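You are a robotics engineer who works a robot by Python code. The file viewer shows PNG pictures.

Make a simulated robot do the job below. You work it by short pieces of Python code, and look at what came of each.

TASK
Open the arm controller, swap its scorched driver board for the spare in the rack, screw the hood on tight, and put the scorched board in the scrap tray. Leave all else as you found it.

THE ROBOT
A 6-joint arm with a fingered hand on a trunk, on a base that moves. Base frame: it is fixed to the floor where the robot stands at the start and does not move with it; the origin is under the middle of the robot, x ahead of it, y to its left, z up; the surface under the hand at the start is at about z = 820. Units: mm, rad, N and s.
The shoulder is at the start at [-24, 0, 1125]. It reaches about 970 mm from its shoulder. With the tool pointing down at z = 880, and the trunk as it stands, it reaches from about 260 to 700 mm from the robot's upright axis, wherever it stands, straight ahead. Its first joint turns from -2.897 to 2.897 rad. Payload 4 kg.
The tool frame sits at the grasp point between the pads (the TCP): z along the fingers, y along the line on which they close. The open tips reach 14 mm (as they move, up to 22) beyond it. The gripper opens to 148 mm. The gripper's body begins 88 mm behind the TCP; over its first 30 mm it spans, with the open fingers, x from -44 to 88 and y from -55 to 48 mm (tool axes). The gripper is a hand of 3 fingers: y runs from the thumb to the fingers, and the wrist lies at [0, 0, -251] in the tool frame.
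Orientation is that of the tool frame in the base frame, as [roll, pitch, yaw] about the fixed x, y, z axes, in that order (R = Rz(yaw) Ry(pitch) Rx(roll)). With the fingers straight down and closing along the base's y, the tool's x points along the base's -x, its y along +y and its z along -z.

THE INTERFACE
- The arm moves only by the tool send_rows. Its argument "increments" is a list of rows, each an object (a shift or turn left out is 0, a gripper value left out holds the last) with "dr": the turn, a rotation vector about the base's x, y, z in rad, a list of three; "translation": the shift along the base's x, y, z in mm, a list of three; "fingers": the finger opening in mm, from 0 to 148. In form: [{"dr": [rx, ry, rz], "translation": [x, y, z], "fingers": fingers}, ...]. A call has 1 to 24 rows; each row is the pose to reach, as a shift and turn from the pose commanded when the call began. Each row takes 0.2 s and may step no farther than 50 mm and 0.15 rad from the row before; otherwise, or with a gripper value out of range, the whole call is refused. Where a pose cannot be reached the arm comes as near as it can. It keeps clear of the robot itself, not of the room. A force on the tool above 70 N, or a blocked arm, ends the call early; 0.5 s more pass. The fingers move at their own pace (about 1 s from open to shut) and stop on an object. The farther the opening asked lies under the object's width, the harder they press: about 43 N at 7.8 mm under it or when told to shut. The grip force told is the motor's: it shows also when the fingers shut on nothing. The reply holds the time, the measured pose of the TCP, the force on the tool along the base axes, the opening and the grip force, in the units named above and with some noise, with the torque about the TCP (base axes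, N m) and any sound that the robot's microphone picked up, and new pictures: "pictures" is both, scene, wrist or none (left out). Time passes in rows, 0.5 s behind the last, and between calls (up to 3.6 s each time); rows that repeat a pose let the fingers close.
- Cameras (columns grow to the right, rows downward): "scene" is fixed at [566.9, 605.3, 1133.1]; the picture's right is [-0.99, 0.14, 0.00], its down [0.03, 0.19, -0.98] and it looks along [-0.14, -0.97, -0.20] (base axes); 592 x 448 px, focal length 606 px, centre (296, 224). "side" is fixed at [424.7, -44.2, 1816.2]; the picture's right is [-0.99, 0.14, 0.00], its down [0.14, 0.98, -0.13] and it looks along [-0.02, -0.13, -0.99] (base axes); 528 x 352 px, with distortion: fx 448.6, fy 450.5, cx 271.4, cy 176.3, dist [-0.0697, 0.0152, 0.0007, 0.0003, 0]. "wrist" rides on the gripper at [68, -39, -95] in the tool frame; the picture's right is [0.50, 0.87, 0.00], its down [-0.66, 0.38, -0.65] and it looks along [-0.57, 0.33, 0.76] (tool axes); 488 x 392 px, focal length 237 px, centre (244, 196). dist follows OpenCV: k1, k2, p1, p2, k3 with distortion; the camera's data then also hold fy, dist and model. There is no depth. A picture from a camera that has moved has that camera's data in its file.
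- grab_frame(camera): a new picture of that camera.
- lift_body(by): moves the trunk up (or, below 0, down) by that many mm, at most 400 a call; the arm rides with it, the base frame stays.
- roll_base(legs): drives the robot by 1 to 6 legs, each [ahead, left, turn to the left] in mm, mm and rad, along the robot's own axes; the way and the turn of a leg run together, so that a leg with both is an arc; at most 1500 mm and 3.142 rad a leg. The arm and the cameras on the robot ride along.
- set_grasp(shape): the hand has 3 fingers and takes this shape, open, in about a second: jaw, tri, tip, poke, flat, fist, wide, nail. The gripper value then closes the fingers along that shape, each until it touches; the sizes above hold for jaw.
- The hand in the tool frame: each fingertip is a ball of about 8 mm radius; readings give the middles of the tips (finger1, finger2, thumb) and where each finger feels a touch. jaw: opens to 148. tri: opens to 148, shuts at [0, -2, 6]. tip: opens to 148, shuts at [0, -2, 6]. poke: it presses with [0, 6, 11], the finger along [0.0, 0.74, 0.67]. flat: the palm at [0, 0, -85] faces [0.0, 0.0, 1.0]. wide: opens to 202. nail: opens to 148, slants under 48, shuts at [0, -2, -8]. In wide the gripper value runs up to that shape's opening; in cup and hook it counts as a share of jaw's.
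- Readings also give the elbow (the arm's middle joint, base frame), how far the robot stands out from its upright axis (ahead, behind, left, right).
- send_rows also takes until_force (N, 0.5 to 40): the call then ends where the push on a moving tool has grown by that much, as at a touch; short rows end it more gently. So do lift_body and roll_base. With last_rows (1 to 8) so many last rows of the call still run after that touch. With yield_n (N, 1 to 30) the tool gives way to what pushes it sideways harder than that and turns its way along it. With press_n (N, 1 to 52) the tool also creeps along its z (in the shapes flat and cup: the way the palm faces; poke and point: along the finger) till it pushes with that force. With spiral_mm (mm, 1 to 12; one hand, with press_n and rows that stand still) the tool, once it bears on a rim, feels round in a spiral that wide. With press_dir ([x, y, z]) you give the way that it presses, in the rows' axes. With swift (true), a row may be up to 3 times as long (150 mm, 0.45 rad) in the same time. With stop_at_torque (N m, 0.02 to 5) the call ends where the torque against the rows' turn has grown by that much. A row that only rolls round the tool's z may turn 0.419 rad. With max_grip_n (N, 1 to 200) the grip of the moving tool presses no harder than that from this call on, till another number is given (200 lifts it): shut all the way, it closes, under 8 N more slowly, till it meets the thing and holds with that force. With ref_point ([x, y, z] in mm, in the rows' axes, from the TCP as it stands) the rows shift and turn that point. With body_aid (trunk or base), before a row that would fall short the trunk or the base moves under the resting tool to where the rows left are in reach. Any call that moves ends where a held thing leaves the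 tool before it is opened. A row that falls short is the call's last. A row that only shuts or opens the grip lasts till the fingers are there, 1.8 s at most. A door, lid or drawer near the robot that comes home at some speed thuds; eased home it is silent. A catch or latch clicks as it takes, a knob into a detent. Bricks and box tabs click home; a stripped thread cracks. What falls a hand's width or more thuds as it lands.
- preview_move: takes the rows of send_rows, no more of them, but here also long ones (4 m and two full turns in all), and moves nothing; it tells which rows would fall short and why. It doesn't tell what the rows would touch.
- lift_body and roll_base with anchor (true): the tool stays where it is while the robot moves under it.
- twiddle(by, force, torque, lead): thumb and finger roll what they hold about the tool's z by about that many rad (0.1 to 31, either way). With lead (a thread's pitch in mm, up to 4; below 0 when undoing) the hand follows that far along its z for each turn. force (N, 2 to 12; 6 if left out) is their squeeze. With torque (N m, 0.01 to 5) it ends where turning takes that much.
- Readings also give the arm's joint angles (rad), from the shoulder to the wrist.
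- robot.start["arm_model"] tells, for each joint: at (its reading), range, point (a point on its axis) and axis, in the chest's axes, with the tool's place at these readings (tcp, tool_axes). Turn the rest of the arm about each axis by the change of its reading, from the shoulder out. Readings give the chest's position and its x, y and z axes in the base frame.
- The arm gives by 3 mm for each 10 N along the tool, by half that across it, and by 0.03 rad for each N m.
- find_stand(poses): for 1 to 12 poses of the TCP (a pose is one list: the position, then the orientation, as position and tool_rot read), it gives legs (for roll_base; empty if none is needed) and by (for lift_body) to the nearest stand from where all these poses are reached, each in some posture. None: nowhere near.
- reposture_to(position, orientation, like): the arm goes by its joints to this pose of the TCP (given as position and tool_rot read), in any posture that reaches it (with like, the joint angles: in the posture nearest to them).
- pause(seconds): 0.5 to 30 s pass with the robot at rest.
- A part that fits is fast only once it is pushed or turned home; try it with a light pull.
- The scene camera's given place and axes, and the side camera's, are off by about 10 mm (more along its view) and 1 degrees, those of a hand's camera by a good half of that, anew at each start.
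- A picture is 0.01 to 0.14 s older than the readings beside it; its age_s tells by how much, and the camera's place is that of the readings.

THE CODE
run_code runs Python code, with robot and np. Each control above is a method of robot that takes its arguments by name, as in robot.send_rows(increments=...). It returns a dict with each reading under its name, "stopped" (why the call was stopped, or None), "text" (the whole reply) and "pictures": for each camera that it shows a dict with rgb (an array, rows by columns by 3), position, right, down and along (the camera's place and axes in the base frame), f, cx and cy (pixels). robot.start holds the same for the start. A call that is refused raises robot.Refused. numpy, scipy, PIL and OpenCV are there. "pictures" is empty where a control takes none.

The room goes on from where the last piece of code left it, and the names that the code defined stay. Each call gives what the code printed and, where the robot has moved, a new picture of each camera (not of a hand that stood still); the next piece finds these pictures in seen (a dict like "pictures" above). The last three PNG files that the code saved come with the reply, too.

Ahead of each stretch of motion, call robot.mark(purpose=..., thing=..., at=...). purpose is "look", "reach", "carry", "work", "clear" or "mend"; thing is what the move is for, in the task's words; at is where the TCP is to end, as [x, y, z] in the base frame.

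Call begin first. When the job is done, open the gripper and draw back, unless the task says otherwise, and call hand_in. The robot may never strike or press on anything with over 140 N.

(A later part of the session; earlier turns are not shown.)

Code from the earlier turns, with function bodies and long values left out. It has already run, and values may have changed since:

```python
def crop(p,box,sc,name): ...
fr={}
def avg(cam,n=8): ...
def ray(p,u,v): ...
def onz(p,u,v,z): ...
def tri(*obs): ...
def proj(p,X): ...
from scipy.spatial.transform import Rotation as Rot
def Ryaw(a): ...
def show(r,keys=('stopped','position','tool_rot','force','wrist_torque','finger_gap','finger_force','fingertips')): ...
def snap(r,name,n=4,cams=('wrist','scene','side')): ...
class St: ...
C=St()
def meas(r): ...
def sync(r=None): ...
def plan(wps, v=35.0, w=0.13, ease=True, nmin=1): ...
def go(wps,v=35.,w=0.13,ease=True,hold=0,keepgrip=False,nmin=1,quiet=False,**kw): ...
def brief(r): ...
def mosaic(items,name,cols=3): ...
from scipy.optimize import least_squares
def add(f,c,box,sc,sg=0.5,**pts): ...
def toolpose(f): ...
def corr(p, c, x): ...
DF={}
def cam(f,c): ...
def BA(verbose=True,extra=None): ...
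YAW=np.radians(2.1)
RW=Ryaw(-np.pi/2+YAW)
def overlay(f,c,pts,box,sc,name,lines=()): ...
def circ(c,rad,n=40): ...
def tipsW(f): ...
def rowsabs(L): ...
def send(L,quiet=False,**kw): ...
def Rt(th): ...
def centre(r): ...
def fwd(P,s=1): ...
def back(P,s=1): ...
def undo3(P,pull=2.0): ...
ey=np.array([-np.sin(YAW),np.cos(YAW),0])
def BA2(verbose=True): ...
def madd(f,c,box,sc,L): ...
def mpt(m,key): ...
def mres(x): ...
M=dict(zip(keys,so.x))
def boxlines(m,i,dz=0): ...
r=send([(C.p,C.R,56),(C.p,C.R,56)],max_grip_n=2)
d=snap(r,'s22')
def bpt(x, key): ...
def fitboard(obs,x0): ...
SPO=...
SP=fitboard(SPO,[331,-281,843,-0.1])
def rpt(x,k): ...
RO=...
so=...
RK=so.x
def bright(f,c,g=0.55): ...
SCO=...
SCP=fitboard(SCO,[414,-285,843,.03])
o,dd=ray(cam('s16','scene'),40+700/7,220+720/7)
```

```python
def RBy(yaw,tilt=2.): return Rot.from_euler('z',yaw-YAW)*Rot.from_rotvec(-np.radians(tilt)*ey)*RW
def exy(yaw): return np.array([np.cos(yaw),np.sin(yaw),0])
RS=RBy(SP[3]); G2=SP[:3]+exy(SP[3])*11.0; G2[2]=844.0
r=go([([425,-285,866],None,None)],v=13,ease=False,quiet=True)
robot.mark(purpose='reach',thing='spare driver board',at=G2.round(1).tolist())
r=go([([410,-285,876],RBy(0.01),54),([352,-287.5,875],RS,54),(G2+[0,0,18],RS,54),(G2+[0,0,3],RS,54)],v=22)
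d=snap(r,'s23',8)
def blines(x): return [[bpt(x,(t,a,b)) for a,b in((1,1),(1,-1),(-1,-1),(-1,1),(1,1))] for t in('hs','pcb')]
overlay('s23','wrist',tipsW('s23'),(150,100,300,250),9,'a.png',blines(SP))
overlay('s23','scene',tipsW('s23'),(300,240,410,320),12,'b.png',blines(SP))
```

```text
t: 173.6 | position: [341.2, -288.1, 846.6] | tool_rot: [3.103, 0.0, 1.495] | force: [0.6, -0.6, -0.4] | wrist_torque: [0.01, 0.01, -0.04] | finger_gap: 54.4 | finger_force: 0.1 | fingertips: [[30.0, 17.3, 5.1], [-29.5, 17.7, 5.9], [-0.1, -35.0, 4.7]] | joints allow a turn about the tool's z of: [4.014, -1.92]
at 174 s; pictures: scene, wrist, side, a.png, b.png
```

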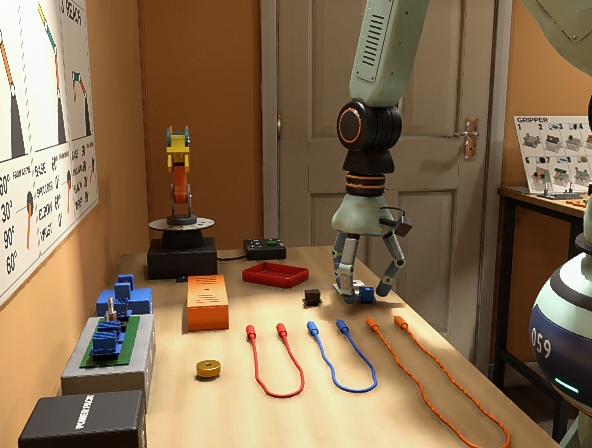

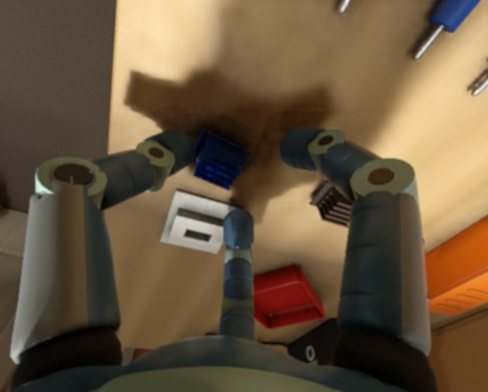

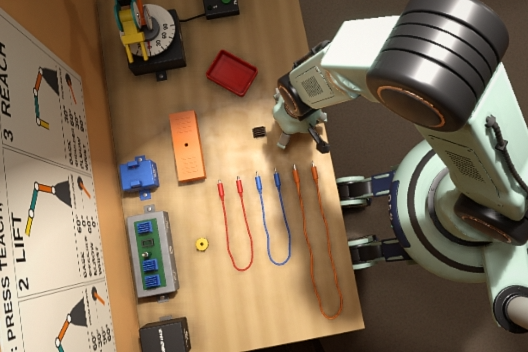

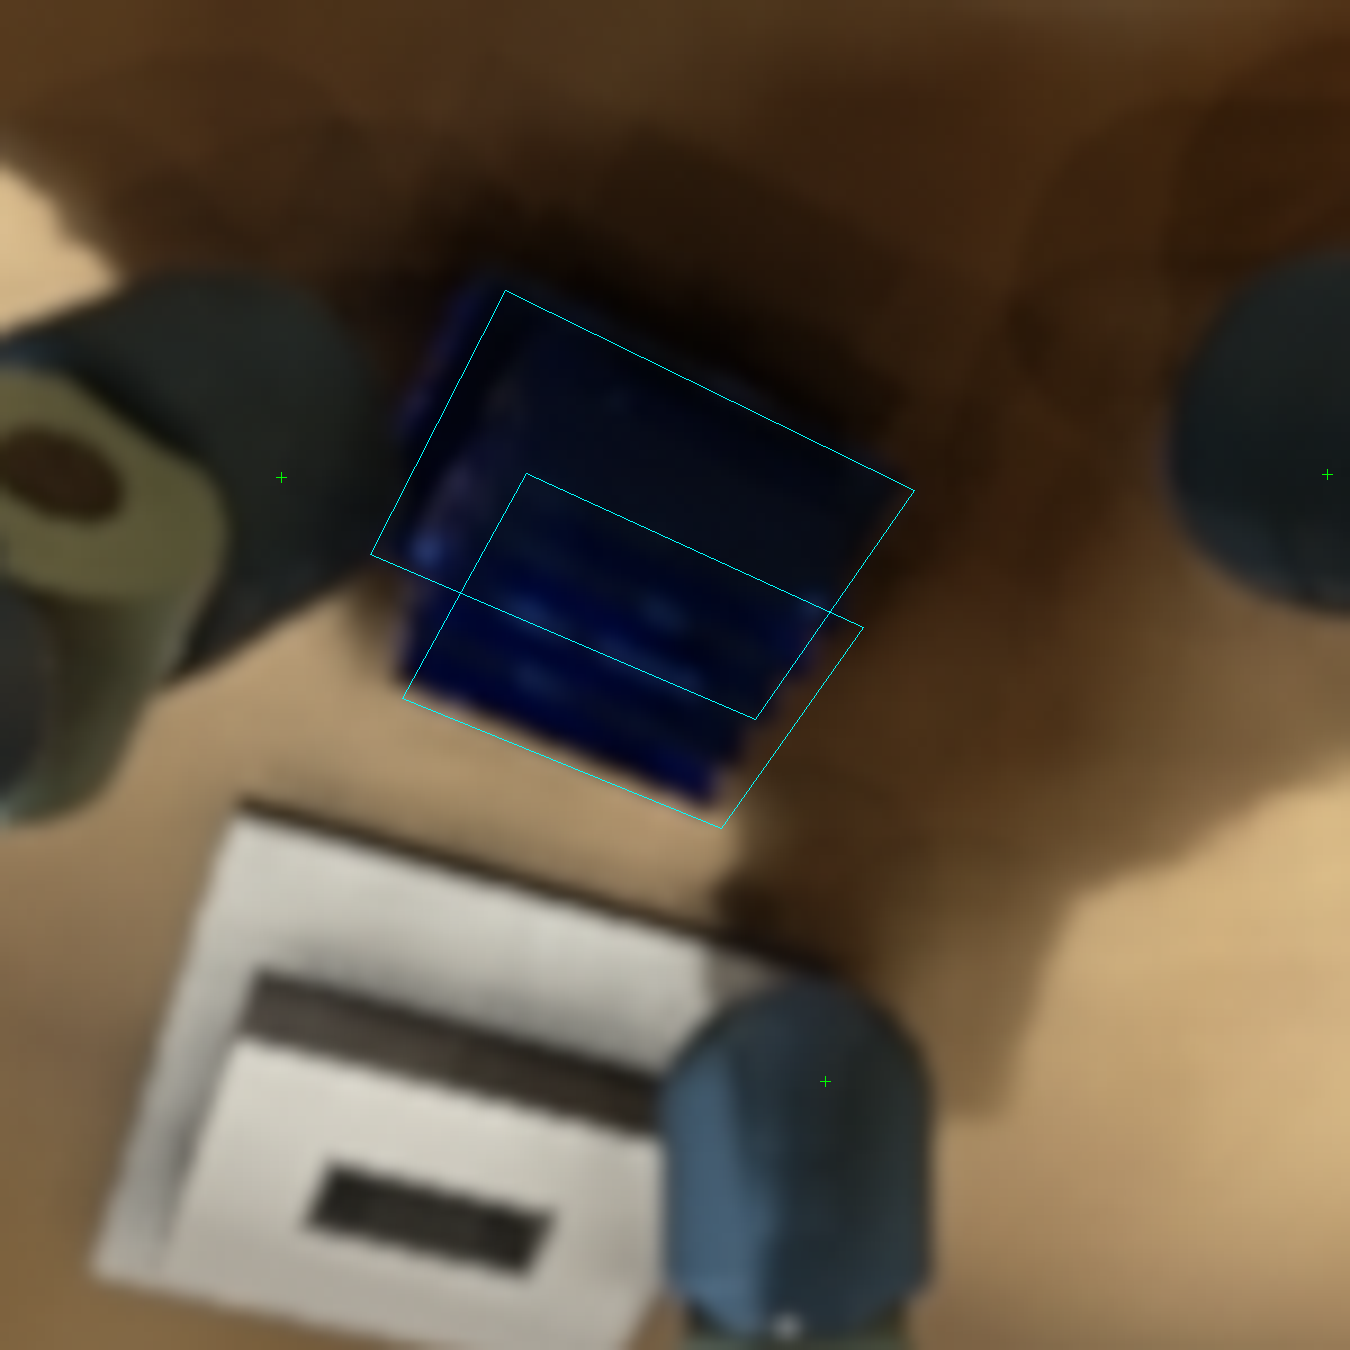

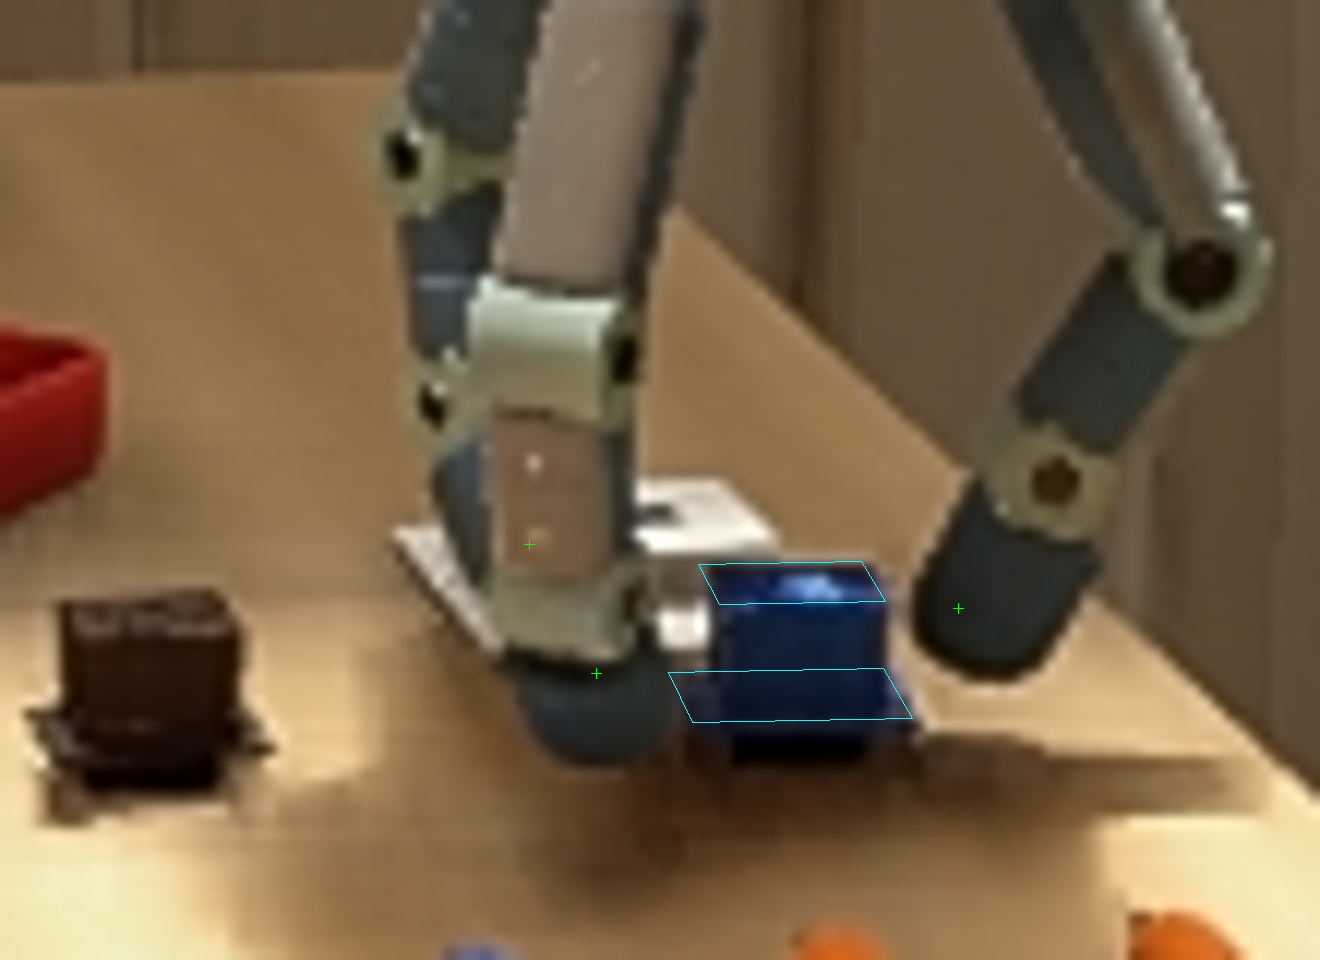

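```python
crop(bright('s23','wrist',.45),(180,115,270,205),12,'a.png')
```

```text
at 174 s; pictures: a.png
```

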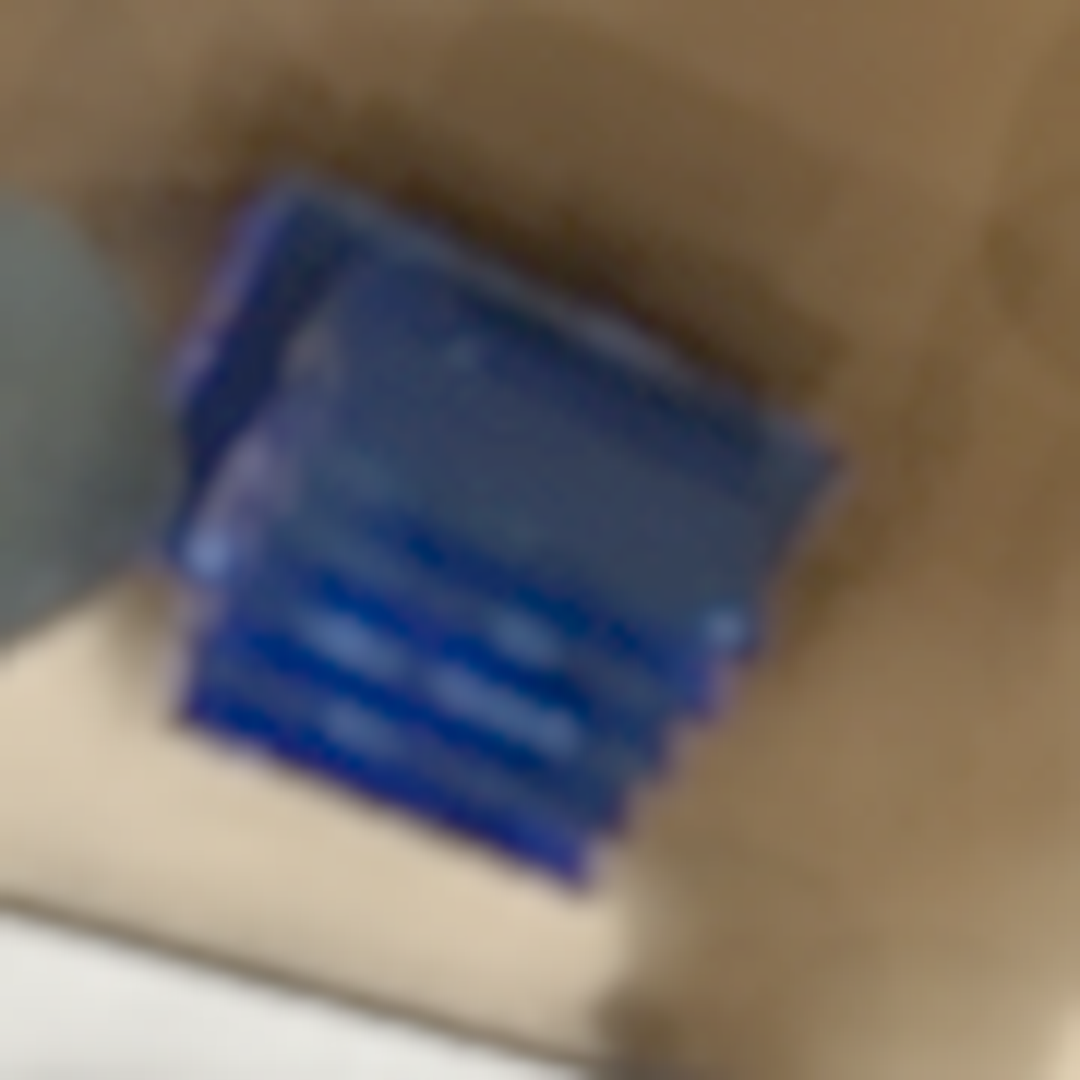

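```python
def fitz(obs,x0,z):
    def f(y):
        x=np.array([y[0],y[1],z,y[2]]); return np.concatenate([proj(cam(fn,c),bpt(x,k))-[b[0]+p[0]/sc,b[1]+p[1]/sc] for fn,c,b,sc,L in obs for k,p in L])
    so=least_squares(f,[x0[0],x0[1],x0[3]],loss='soft_l1'); x=np.array([so.x[0],so.x[1],z,so.x[2]]); print('board',x.round(3),'rms',np.sqrt(np.mean(so.fun**2)).round(2)); return x
O23=[('s23','wrist',(180,115),12,[(('hs',-1,-1),(168,720)),(('hs',1,-1),(585,898)),(('hs',1,1),(765,635)),(('pcb',-1,1),(295,185)),(('pcb',1,1),(848,458))])]
x=fitz(O23,SP,843.5); x22=fitz(SCO[:1],SCP,843.5)
def intool(f,x):
    p,R=toolpose(f); return R.inv().apply(x[:3]-p).round(2), round(x[3]-(R.as_euler('xyz')[2]-np.pi/2),3)
print(intool('s23',x),intool('s22',x22))
p,R=toolpose('s23'); want=x[:3]+exy(x[3])*11.0; want[2]=844.0
dlt=want-p; print(dlt)
Q=C.p+dlt; 
r=send([(C.p+dlt*0.6,RS,50),(Q,RS,44),(Q,RS,36),(Q,RS,36)],max_grip_n=1)
d=snap(r,'s24',8)
mosaic([(bright(k,'wrist',.5),(170,115,290,235),7) for k in ('s23','s24')],'a.png',2)
mosaic([(bright(k,'scene',.7),(335,265,400,315),12) for k in ('s23','s24')],'b.png',2)
```

```text
board [ 327.839 -286.607  843.5     -0.085] rms 0.41
board [ 414.434 -285.715  843.5      0.044] rms 0.6
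(array([  0.48, -13.55,   2.58]), np.float64(-0.009)) (array([ -0.45, -11.11,  -2.57]), np.float64(0.012))
[-2.4012  0.5554 -2.6   ]
t: 175.2 | position: [339.2, -287.6, 843.9] | tool_rot: [3.099, 0.002, 1.495] | force: [0.5, -0.1, -0.6] | mean force: [-0.47, -0.39, 0.14] | wrist_torque: [-0.02, -0.02, 0.03] | finger_gap: 36.6 | finger_force: 0.1 | fingertips: [[22.1, 12.5, 6.3], [-21.9, 13.0, 5.6], [0.4, -26.1, 6.2]] | joints allow a turn about the tool's z of: [4.014, -1.92]
at 175 s; pictures: scene, wrist, side, a.png, b.png
```

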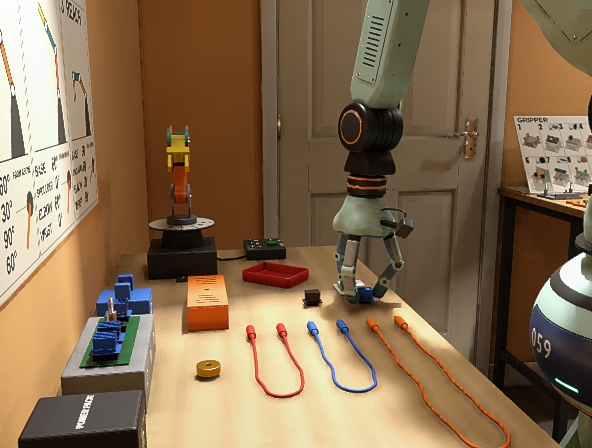

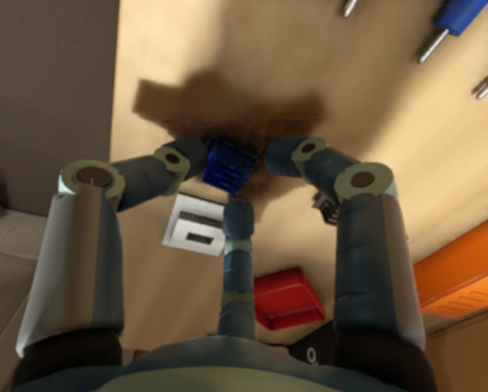

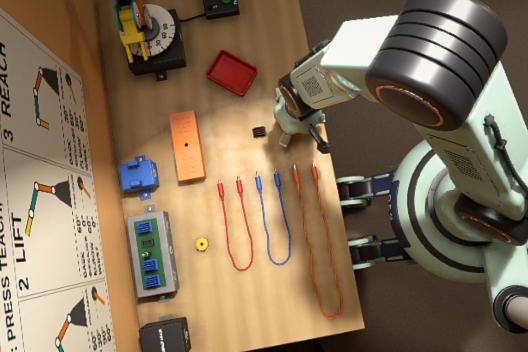

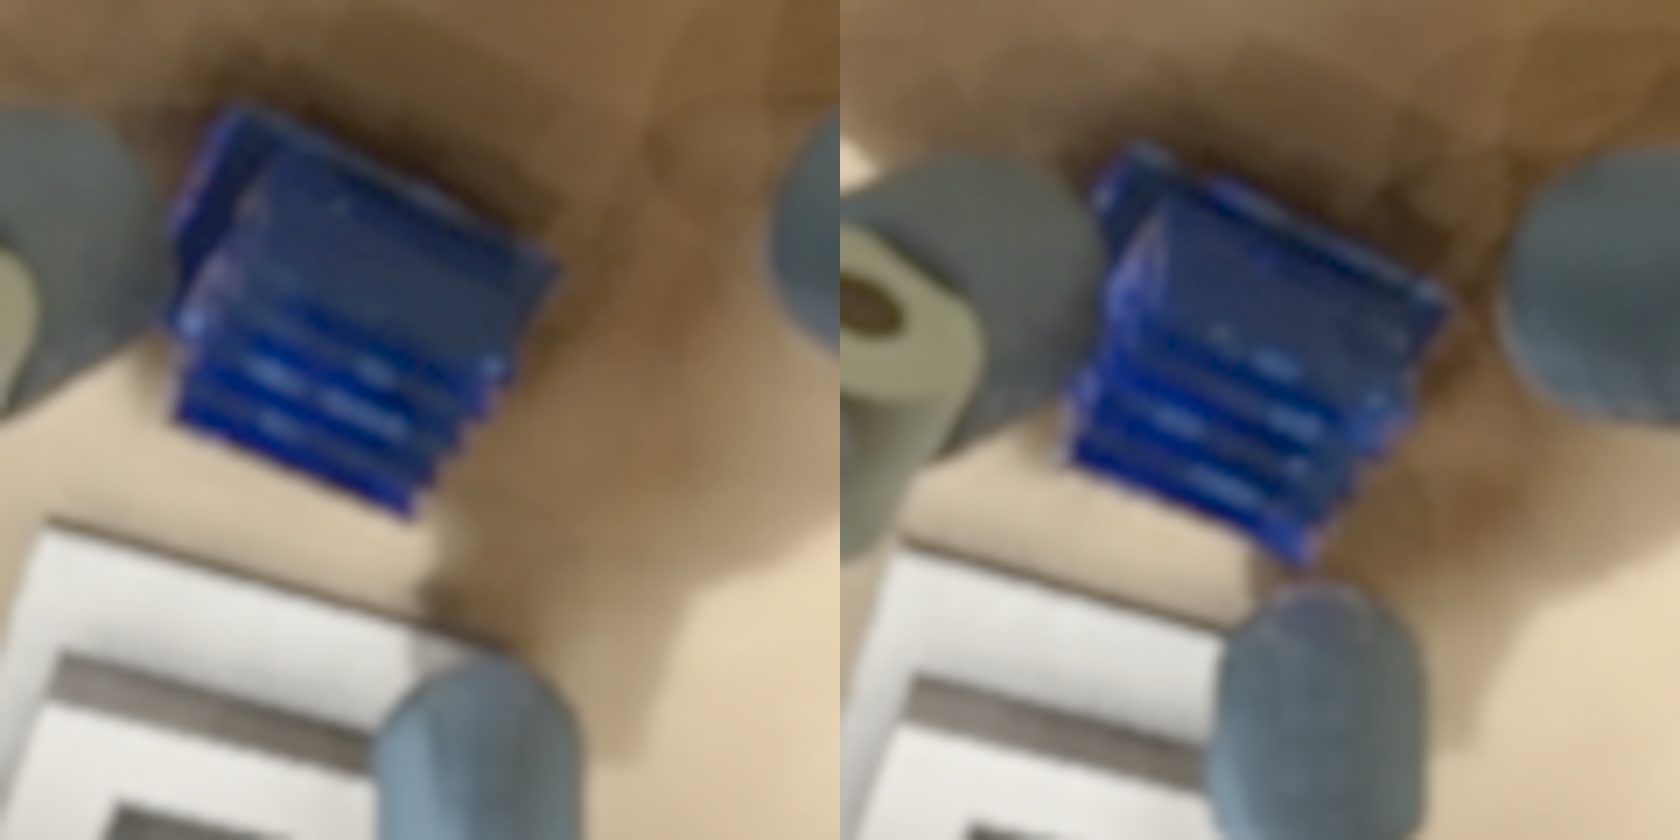

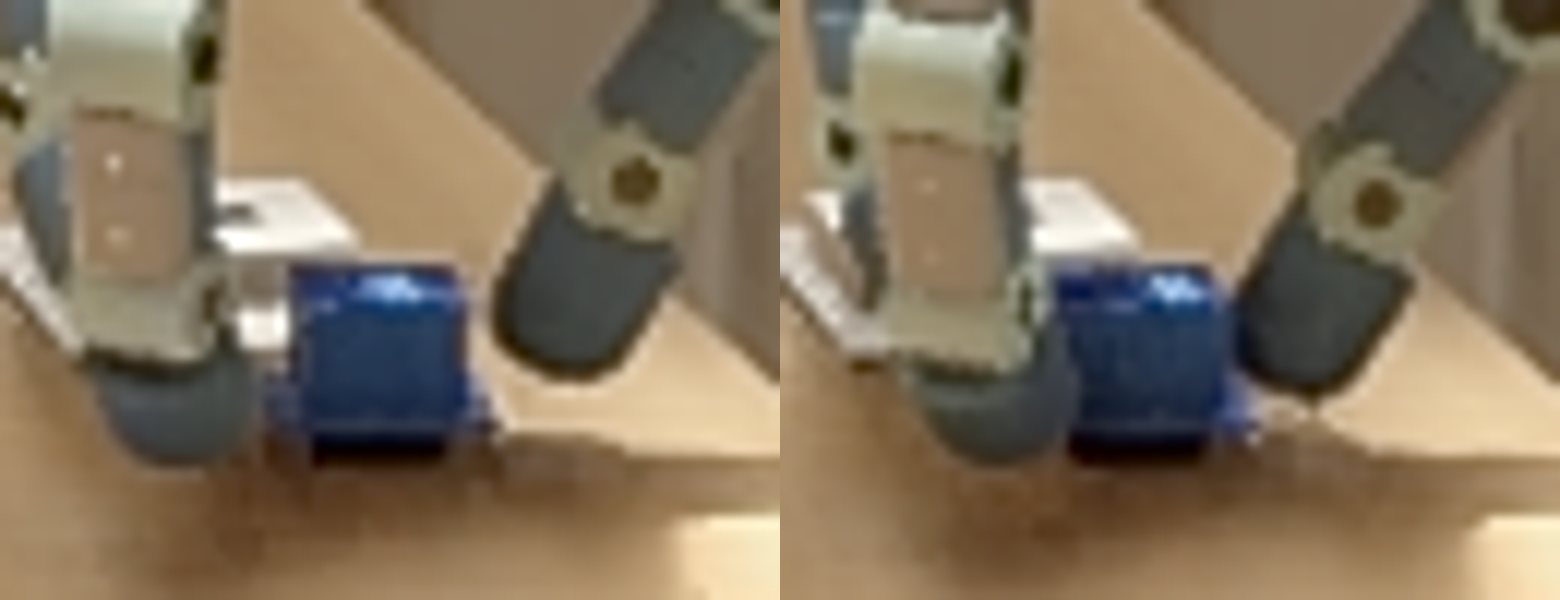

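```python
e=exy(x[3]); Q0=C.p.copy()
r=send([(Q0-4*e,RS,36),(Q0-8.5*e,RS,30),(Q0-8.5*e,RS,0),(Q0-8.5*e,RS,0),(Q0-8.5*e,RS,0)],max_grip_n=7)
d=snap(r,'s25',8)
crop(bright('s25','wrist',.5),(170,115,310,255),9,'a.png')
mosaic([(bright(k,'scene',.7),(335,265,400,315),12) for k in ('s24','s25')],'b.png',2)
```

```text
t: 177.5 | position: [329.9, -286.0, 843.8] | tool_rot: [3.099, 0.002, 1.495] | force: [-0.3, -0.6, -0.9] | mean force: [0.15, 0.36, 0.35] | wrist_torque: [-0.05, 0.02, 0.04] | finger_gap: 17.7 | finger_force: 7.0 | fingertips: [[14.1, 7.4, 5.3], [-15.4, 7.7, 4.7], [0.2, -13.9, 5.4]] | touch: [[9.0, 8.2, 7.8], [-9.5, 7.8, 6.1], [0.3, -9.0, 5.0]] | joints allow a turn about the tool's z of: [4.014, -1.92]
at 178 s; pictures: scene, wrist, side, a.png, b.png
```

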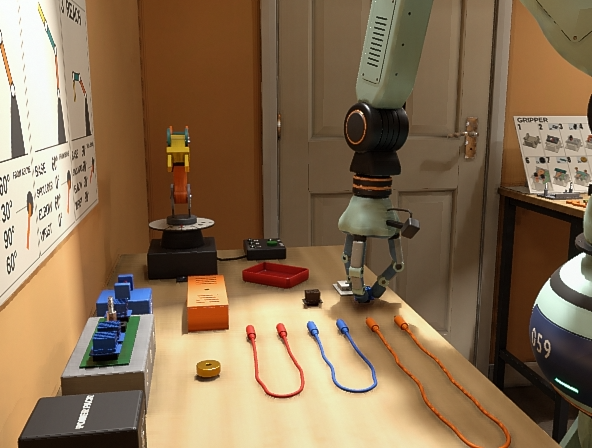

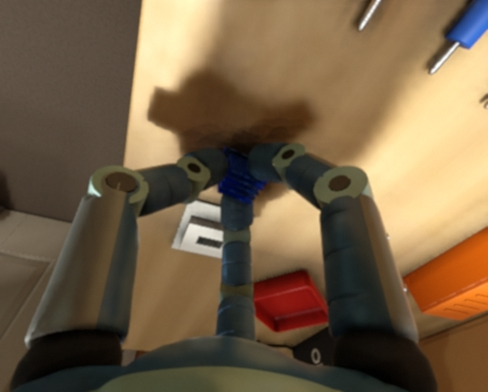

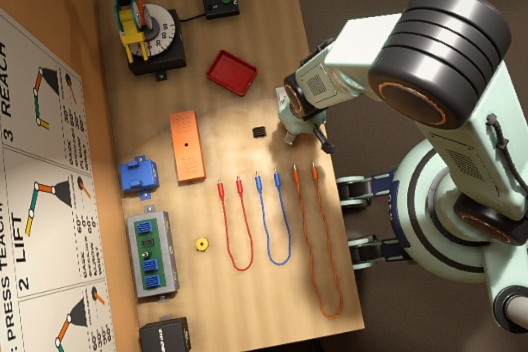

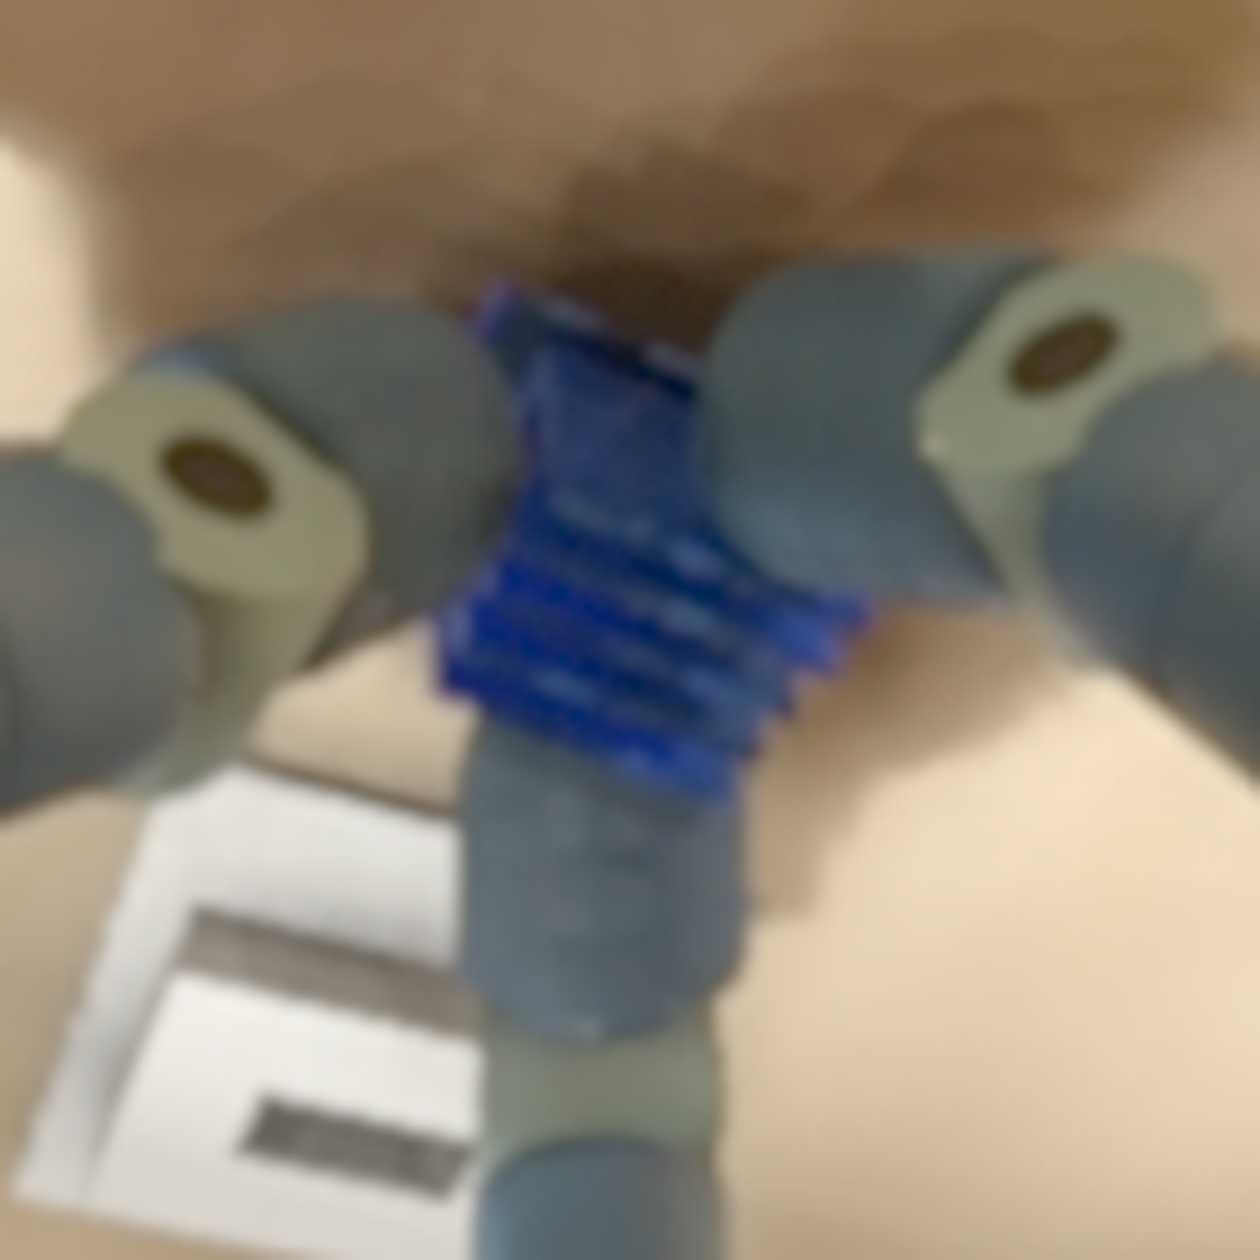

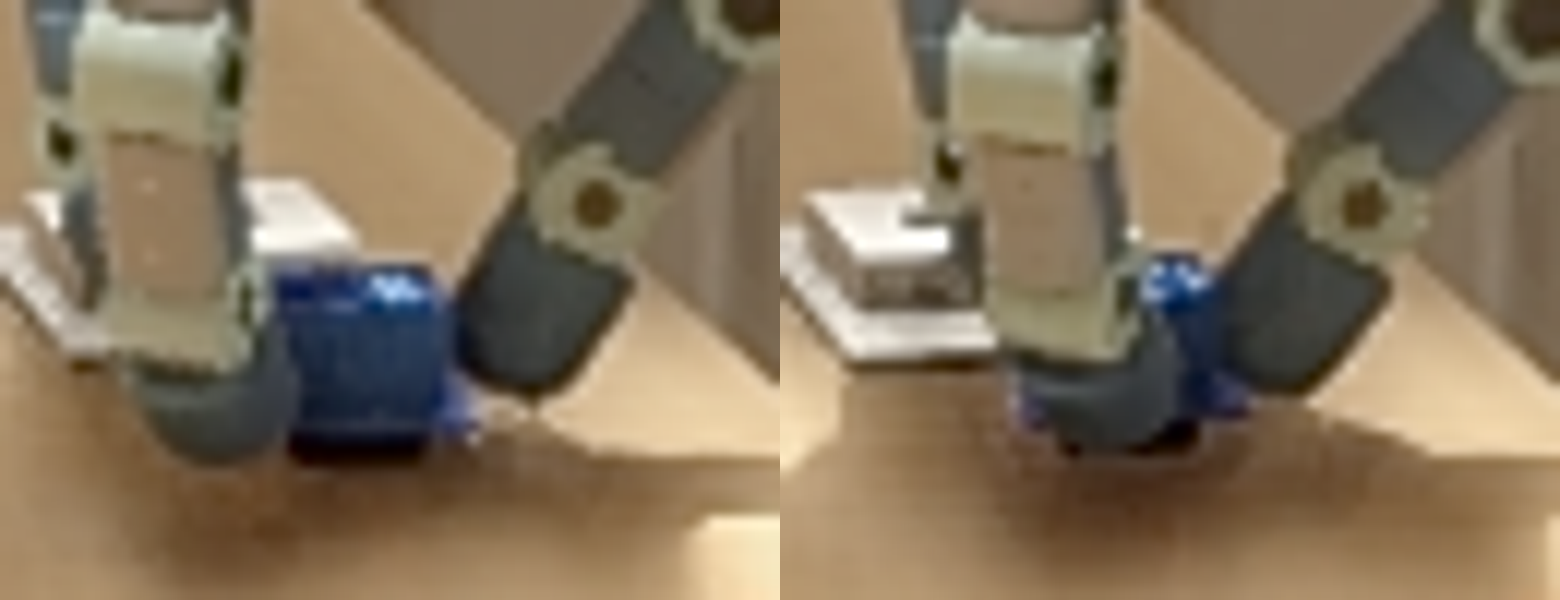

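```python
RO2=RO+[('s23','wrist',(150,100),9,[(('slot',-1,1),(330,1160)),(('slot',1,1),(556,1214)),(('slot',1,-1),(528,1279)),(('slot',-1,-1),(303,1226)),(('top',-1,1),(238,1037)),(('base',-1,1),(233,818)),(('base',-1,-1),(90,1273))]),
('s25','wrist',(170,115),9,[(('slot',-1,1),(262,1094)),(('slot',1,-1),(448,1200)),(('slot',-1,-1),(238,1153)),(('top',-1,1),(178,968)),(('base',-1,-1),(14,1196))])]
def rres(x,RO2): return np.concatenate([proj(cam(fn,c),rpt(x,k))-[b[0]+p[0]/sc,b[1]+p[1]/sc] for fn,c,b,sc,L in RO2 for k,p in L])
so=least_squares(lambda x:np.r_[rres(x,RO2),(x[2]-x[10]-823.3)*2],RK,loss='soft_l1'); RK=so.x; print('rack',RK.round(3),np.sqrt(np.mean(so.fun**2)))
def fitheld(f,obs,faces,x0,sf=0.5):
    # faces: (touch point in the tool frame, axis, sign)
    p,R=toolpose(f)
    def res(x):
        out=[proj(cam(fn,c),bpt(x,k))-[b[0]+q[0]/sc,b[1]+q[1]/sc] for fn,c,b,sc,L in obs for k,q in L]
        Rb=Rot.from_rotvec([x[4],x[5],0])*Rot.from_euler('z',x[3])
        for t,ax,sg in faces:
            l=Rb.inv().apply(p+R.apply(t)-x[:3]); out.append([(l[ax]-sg*[M['L'],M['W']][ax]/2)/sf*0.5])
        out.append(np.array(x[4:6])/0.15*0.5)
        return np.concatenate(out)
    so=least_squares(res,np.array(x0,float),loss='soft_l1'); x=so.x
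    sd=np.sqrt(np.diag(np.linalg.inv(so.jac.T@so.jac)))*0.5
    print('held',x.round(3),'sd',sd.round(3),'rms',np.sqrt(np.mean(so.fun**2)).round(2),'in tool',R.inv().apply(x[:3]-p).round(2)); return x
O25=[('s25','wrist',(170,115),9,[(('hs',-1,-1),(435,688)),(('hs',1,-1),(722,812)),(('hs',1,1),(880,607)),(('pcb',-1,1),(497,283))])]
H25=fitheld('s25',O25,[([9.0,8.2,7.8],1,1),([-9.5,7.8,6.1],1,-1),([.3,-9,5],0,-1)],[331,-286,844,-.08,0,0])
overlay('s25','scene',[],(335,265,400,315),16,'b.png',blines(H25)+[[bpt(H25,('plug',a,1)) for a in(1,-1)]])
```

```text
rack [ 337.922 -357.024  832.027    0.037   19.758    9.109   39.799   32.862
   49.756   59.99     8.922] 0.4156839163047333
held [ 331.41  -286.     845.586   -0.086   -0.068    0.046] sd [0.353 0.514 0.668 0.028 0.04  0.043] rms 0.71 in tool [ 0.11  1.58 -1.72]
at 178 s; pictures: b.png
```

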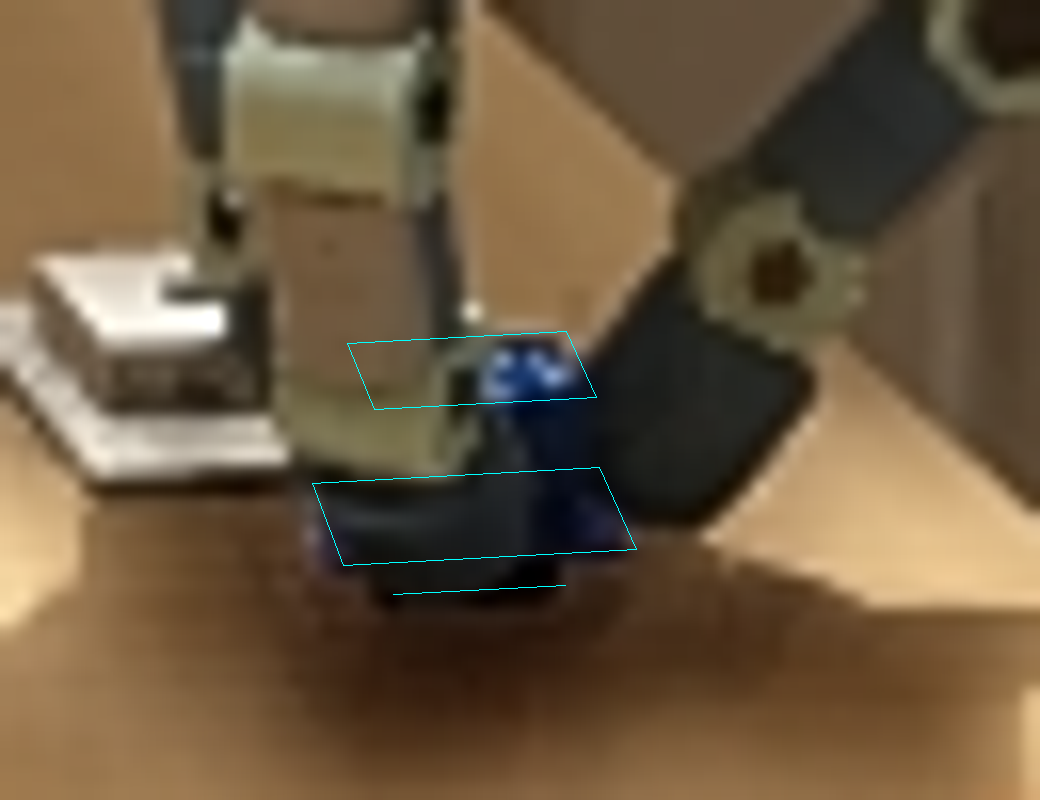

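```python
RR=RBy(RK[3],3.0)
Q=np.array([RK[0]-1.3,RK[1],859.5])
robot.mark(purpose='carry',thing='spare driver board',at=[336.6,-357,849])
r=go([(C.p+[0,0,16],None,None),([333,-320,866],RBy(-0.02,2.5),None),(Q+[0,0,4],RR,None),(Q,RR,None)],v=18)
d=snap(r,'s26',12)
crop(bright('s26','wrist',.6),(170,100,310,240),9,'a.png')
crop(bright('s26','scene',.7),(322,255,382,303),20,'b.png')
```

```text
t: 179.4 | position: [334.8, -356.5, 857.9] | tool_rot: [3.088, 0.004, 1.603] | force: [-0.5, 0.4, -0.1] | wrist_torque: [-0.03, 0.0, -0.01] | finger_gap: 17.8 | finger_force: 6.9 | fingertips: [[13.5, 7.6, 5.5], [-14.1, 8.2, 6.0], [0.2, -13.9, 5.4]] | touch: [[8.8, 7.8, 5.5], [-9.5, 8.0, 5.2], [1.1, -8.0, 5.0]] | joints allow a turn about the tool's z of: [4.189, -1.745]
at 179 s; pictures: scene, wrist, side, a.png, b.png
```

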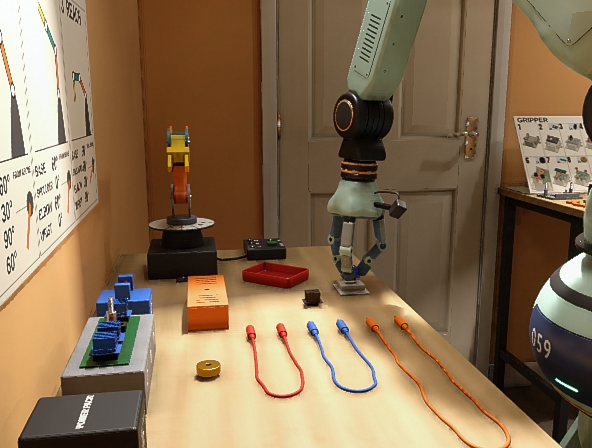

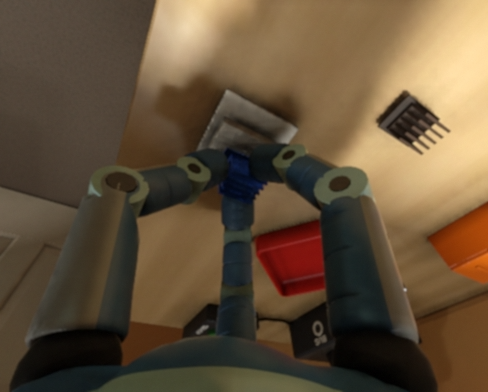

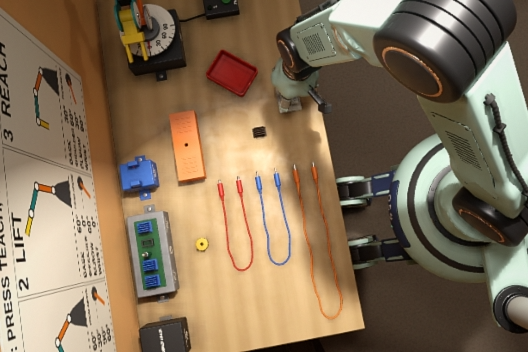

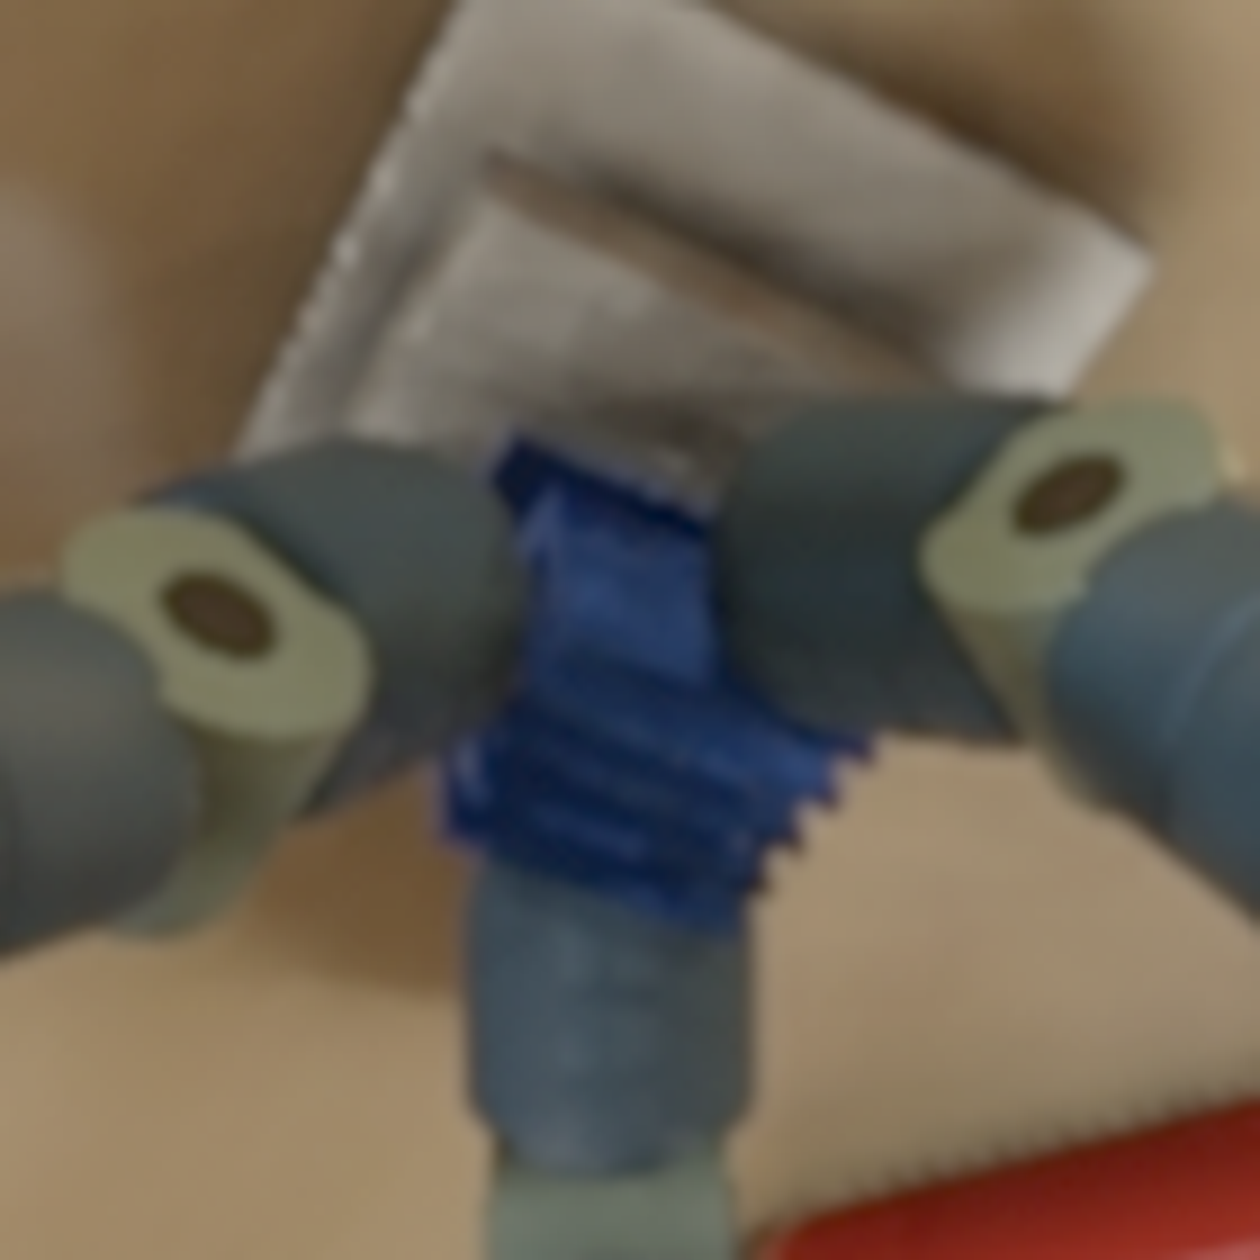

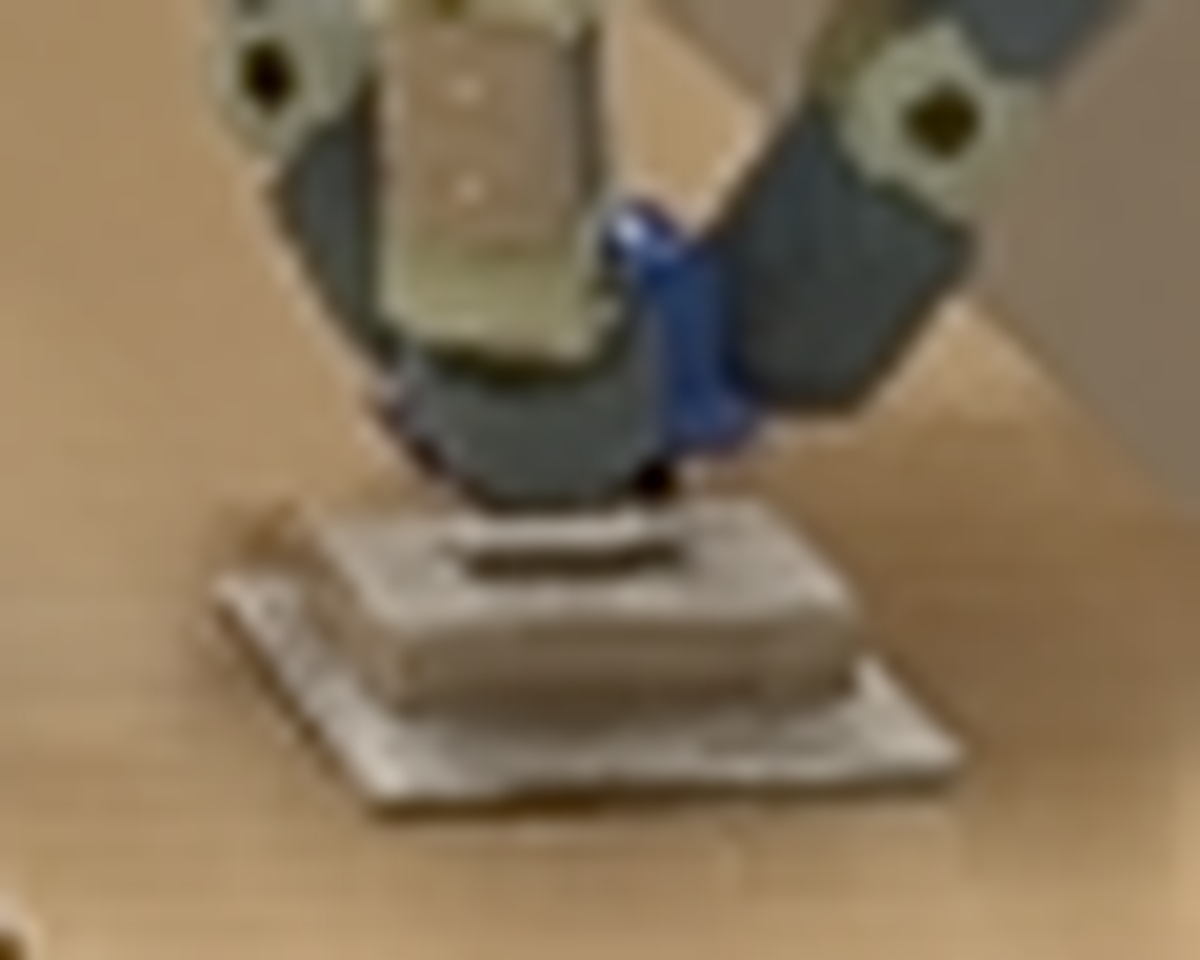

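```python
def fixframe(f,res):
    # correct this frame's camera place by known things
    def g(y):
        DF[f]=np.r_[y]; return np.r_[res(),y[:3]/1.0*0.5,y[3:]/0.002*0.5]
    so=least_squares(g,np.zeros(6),x_scale=[1,1,1,.002,.002,.002]); g(so.x); print('frame',so.x.round(3),np.sqrt(np.mean(so.fun**2)).round(2))
crop(bright('s26','wrist',.6),(200,75,260,135),12,'a.png')
R26=[('s26','wrist',(170,100),9,[(('base',1,1),(1155,265)),(('top',-1,1),(487,197))])]
print(rres(RK,R26), proj(cam('s26','wrist'),rpt(RK,('base',-1,1))))
print(rres(RK,[('s26','scene',(322,255),20,[(('base',1,1),(372,795)),(('base',-1,1),(965,755)),(('top',1,1),(392,628)),(('top',-1,1),(860,603)),(('base',1,-1),(215,585))])]))
O26=[('s26','wrist',(170,100),9,[(('hs',-1,-1),(440,832)),(('hs',1,-1),(730,937)),(('hs',1,1),(882,743)),(('pcb',-1,1),(515,432))]),
('s26','scene',(322,255),20,[(('pcb',1,1),(422,460)),(('pcb',-1,1),(768,425)),(('pcb',1,-1),(368,405)),(('hs',-1,-1),(650,200))])]
H26=fitheld('s26',O26,[([8.8,7.8,5.5],1,1),([-9.5,8,5.2],1,-1),([.7,-8.6,5],0,-1)],[337,-357,860,.03,0,0])
print('plug',np.mean([bpt(H26,('plug',a,b)) for a in(1,-1) for b in (1,-1)],0),RK[:4])
```

```text
[-0.5904  2.0118  0.1801  1.5281] [227.5509  91.9025]
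[-0.4202  0.256  -0.6638  0.6555 -0.3822  0.815  -0.5148  0.8488 -0.8414
  0.3688]
held [ 338.255 -356.784  860.562    0.046   -0.021    0.048] sd [0.25  0.291 0.366 0.022 0.029 0.028] rms 0.51 in tool [-0.41  3.58 -2.47]
plug [ 337.2199 -357.2251  839.0915] [ 337.9222 -357.0236  832.0267    0.0371]
at 179 s; pictures: a.png
```

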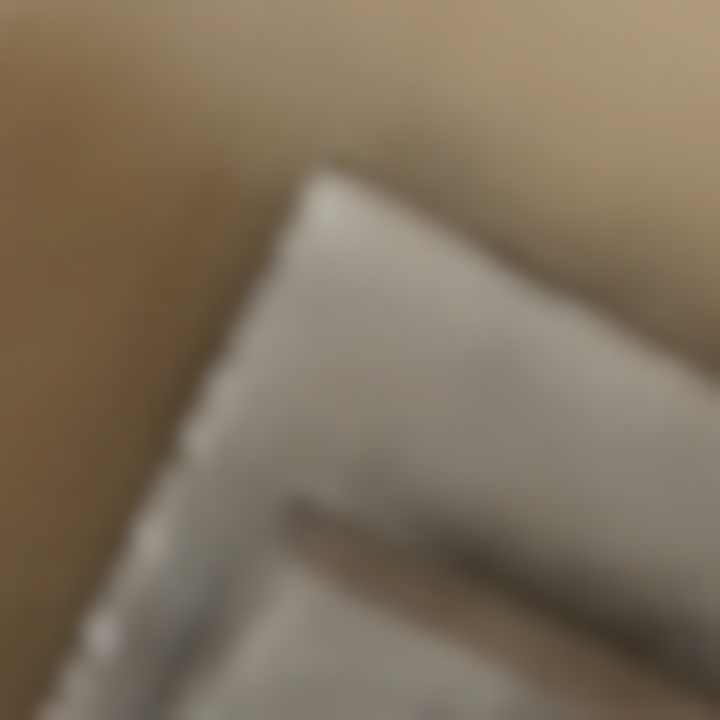

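```python
RR=RBy(RK[3],5.0)
Q=C.p+[-0.1,0.5,0]
r=go([(Q+[0,0,-3],RR,None),([Q[0],Q[1],844],RR,None)],v=1.8,ease=False,until_force=2.5)
d=snap(r,'s27',12)
crop(bright('s27','wrist',.6),(170,100,310,240),8,'a.png')
crop(bright('s27','scene',.7),(322,255,382,303),20,'b.png')
```

```text
t: 180.9 | position: [336.6, -355.0, 855.3] | tool_rot: [3.051, 0.003, 1.611] | force: [0.1, -1.2, 1.3] | wrist_torque: [-0.01, 0.02, 0.01] | finger_gap: 17.7 | finger_force: 7.7 | fingertips: [[14.2, 7.5, 5.6], [-14.1, 8.0, 4.1], [0.2, -13.9, 5.4]] | touch: [[8.6, 7.6, 6.6], [-8.7, 7.8, 6.5], [0.0, -7.8, 5.6]] | joints allow a turn about the tool's z of: [4.363, -1.571] | stopped in row 5: the force on the tool changed by as much as was asked; the commanded pose now lies on the row's line, as far along as the tool got
at 181 s; pictures: scene, wrist, side, a.png, b.png
```

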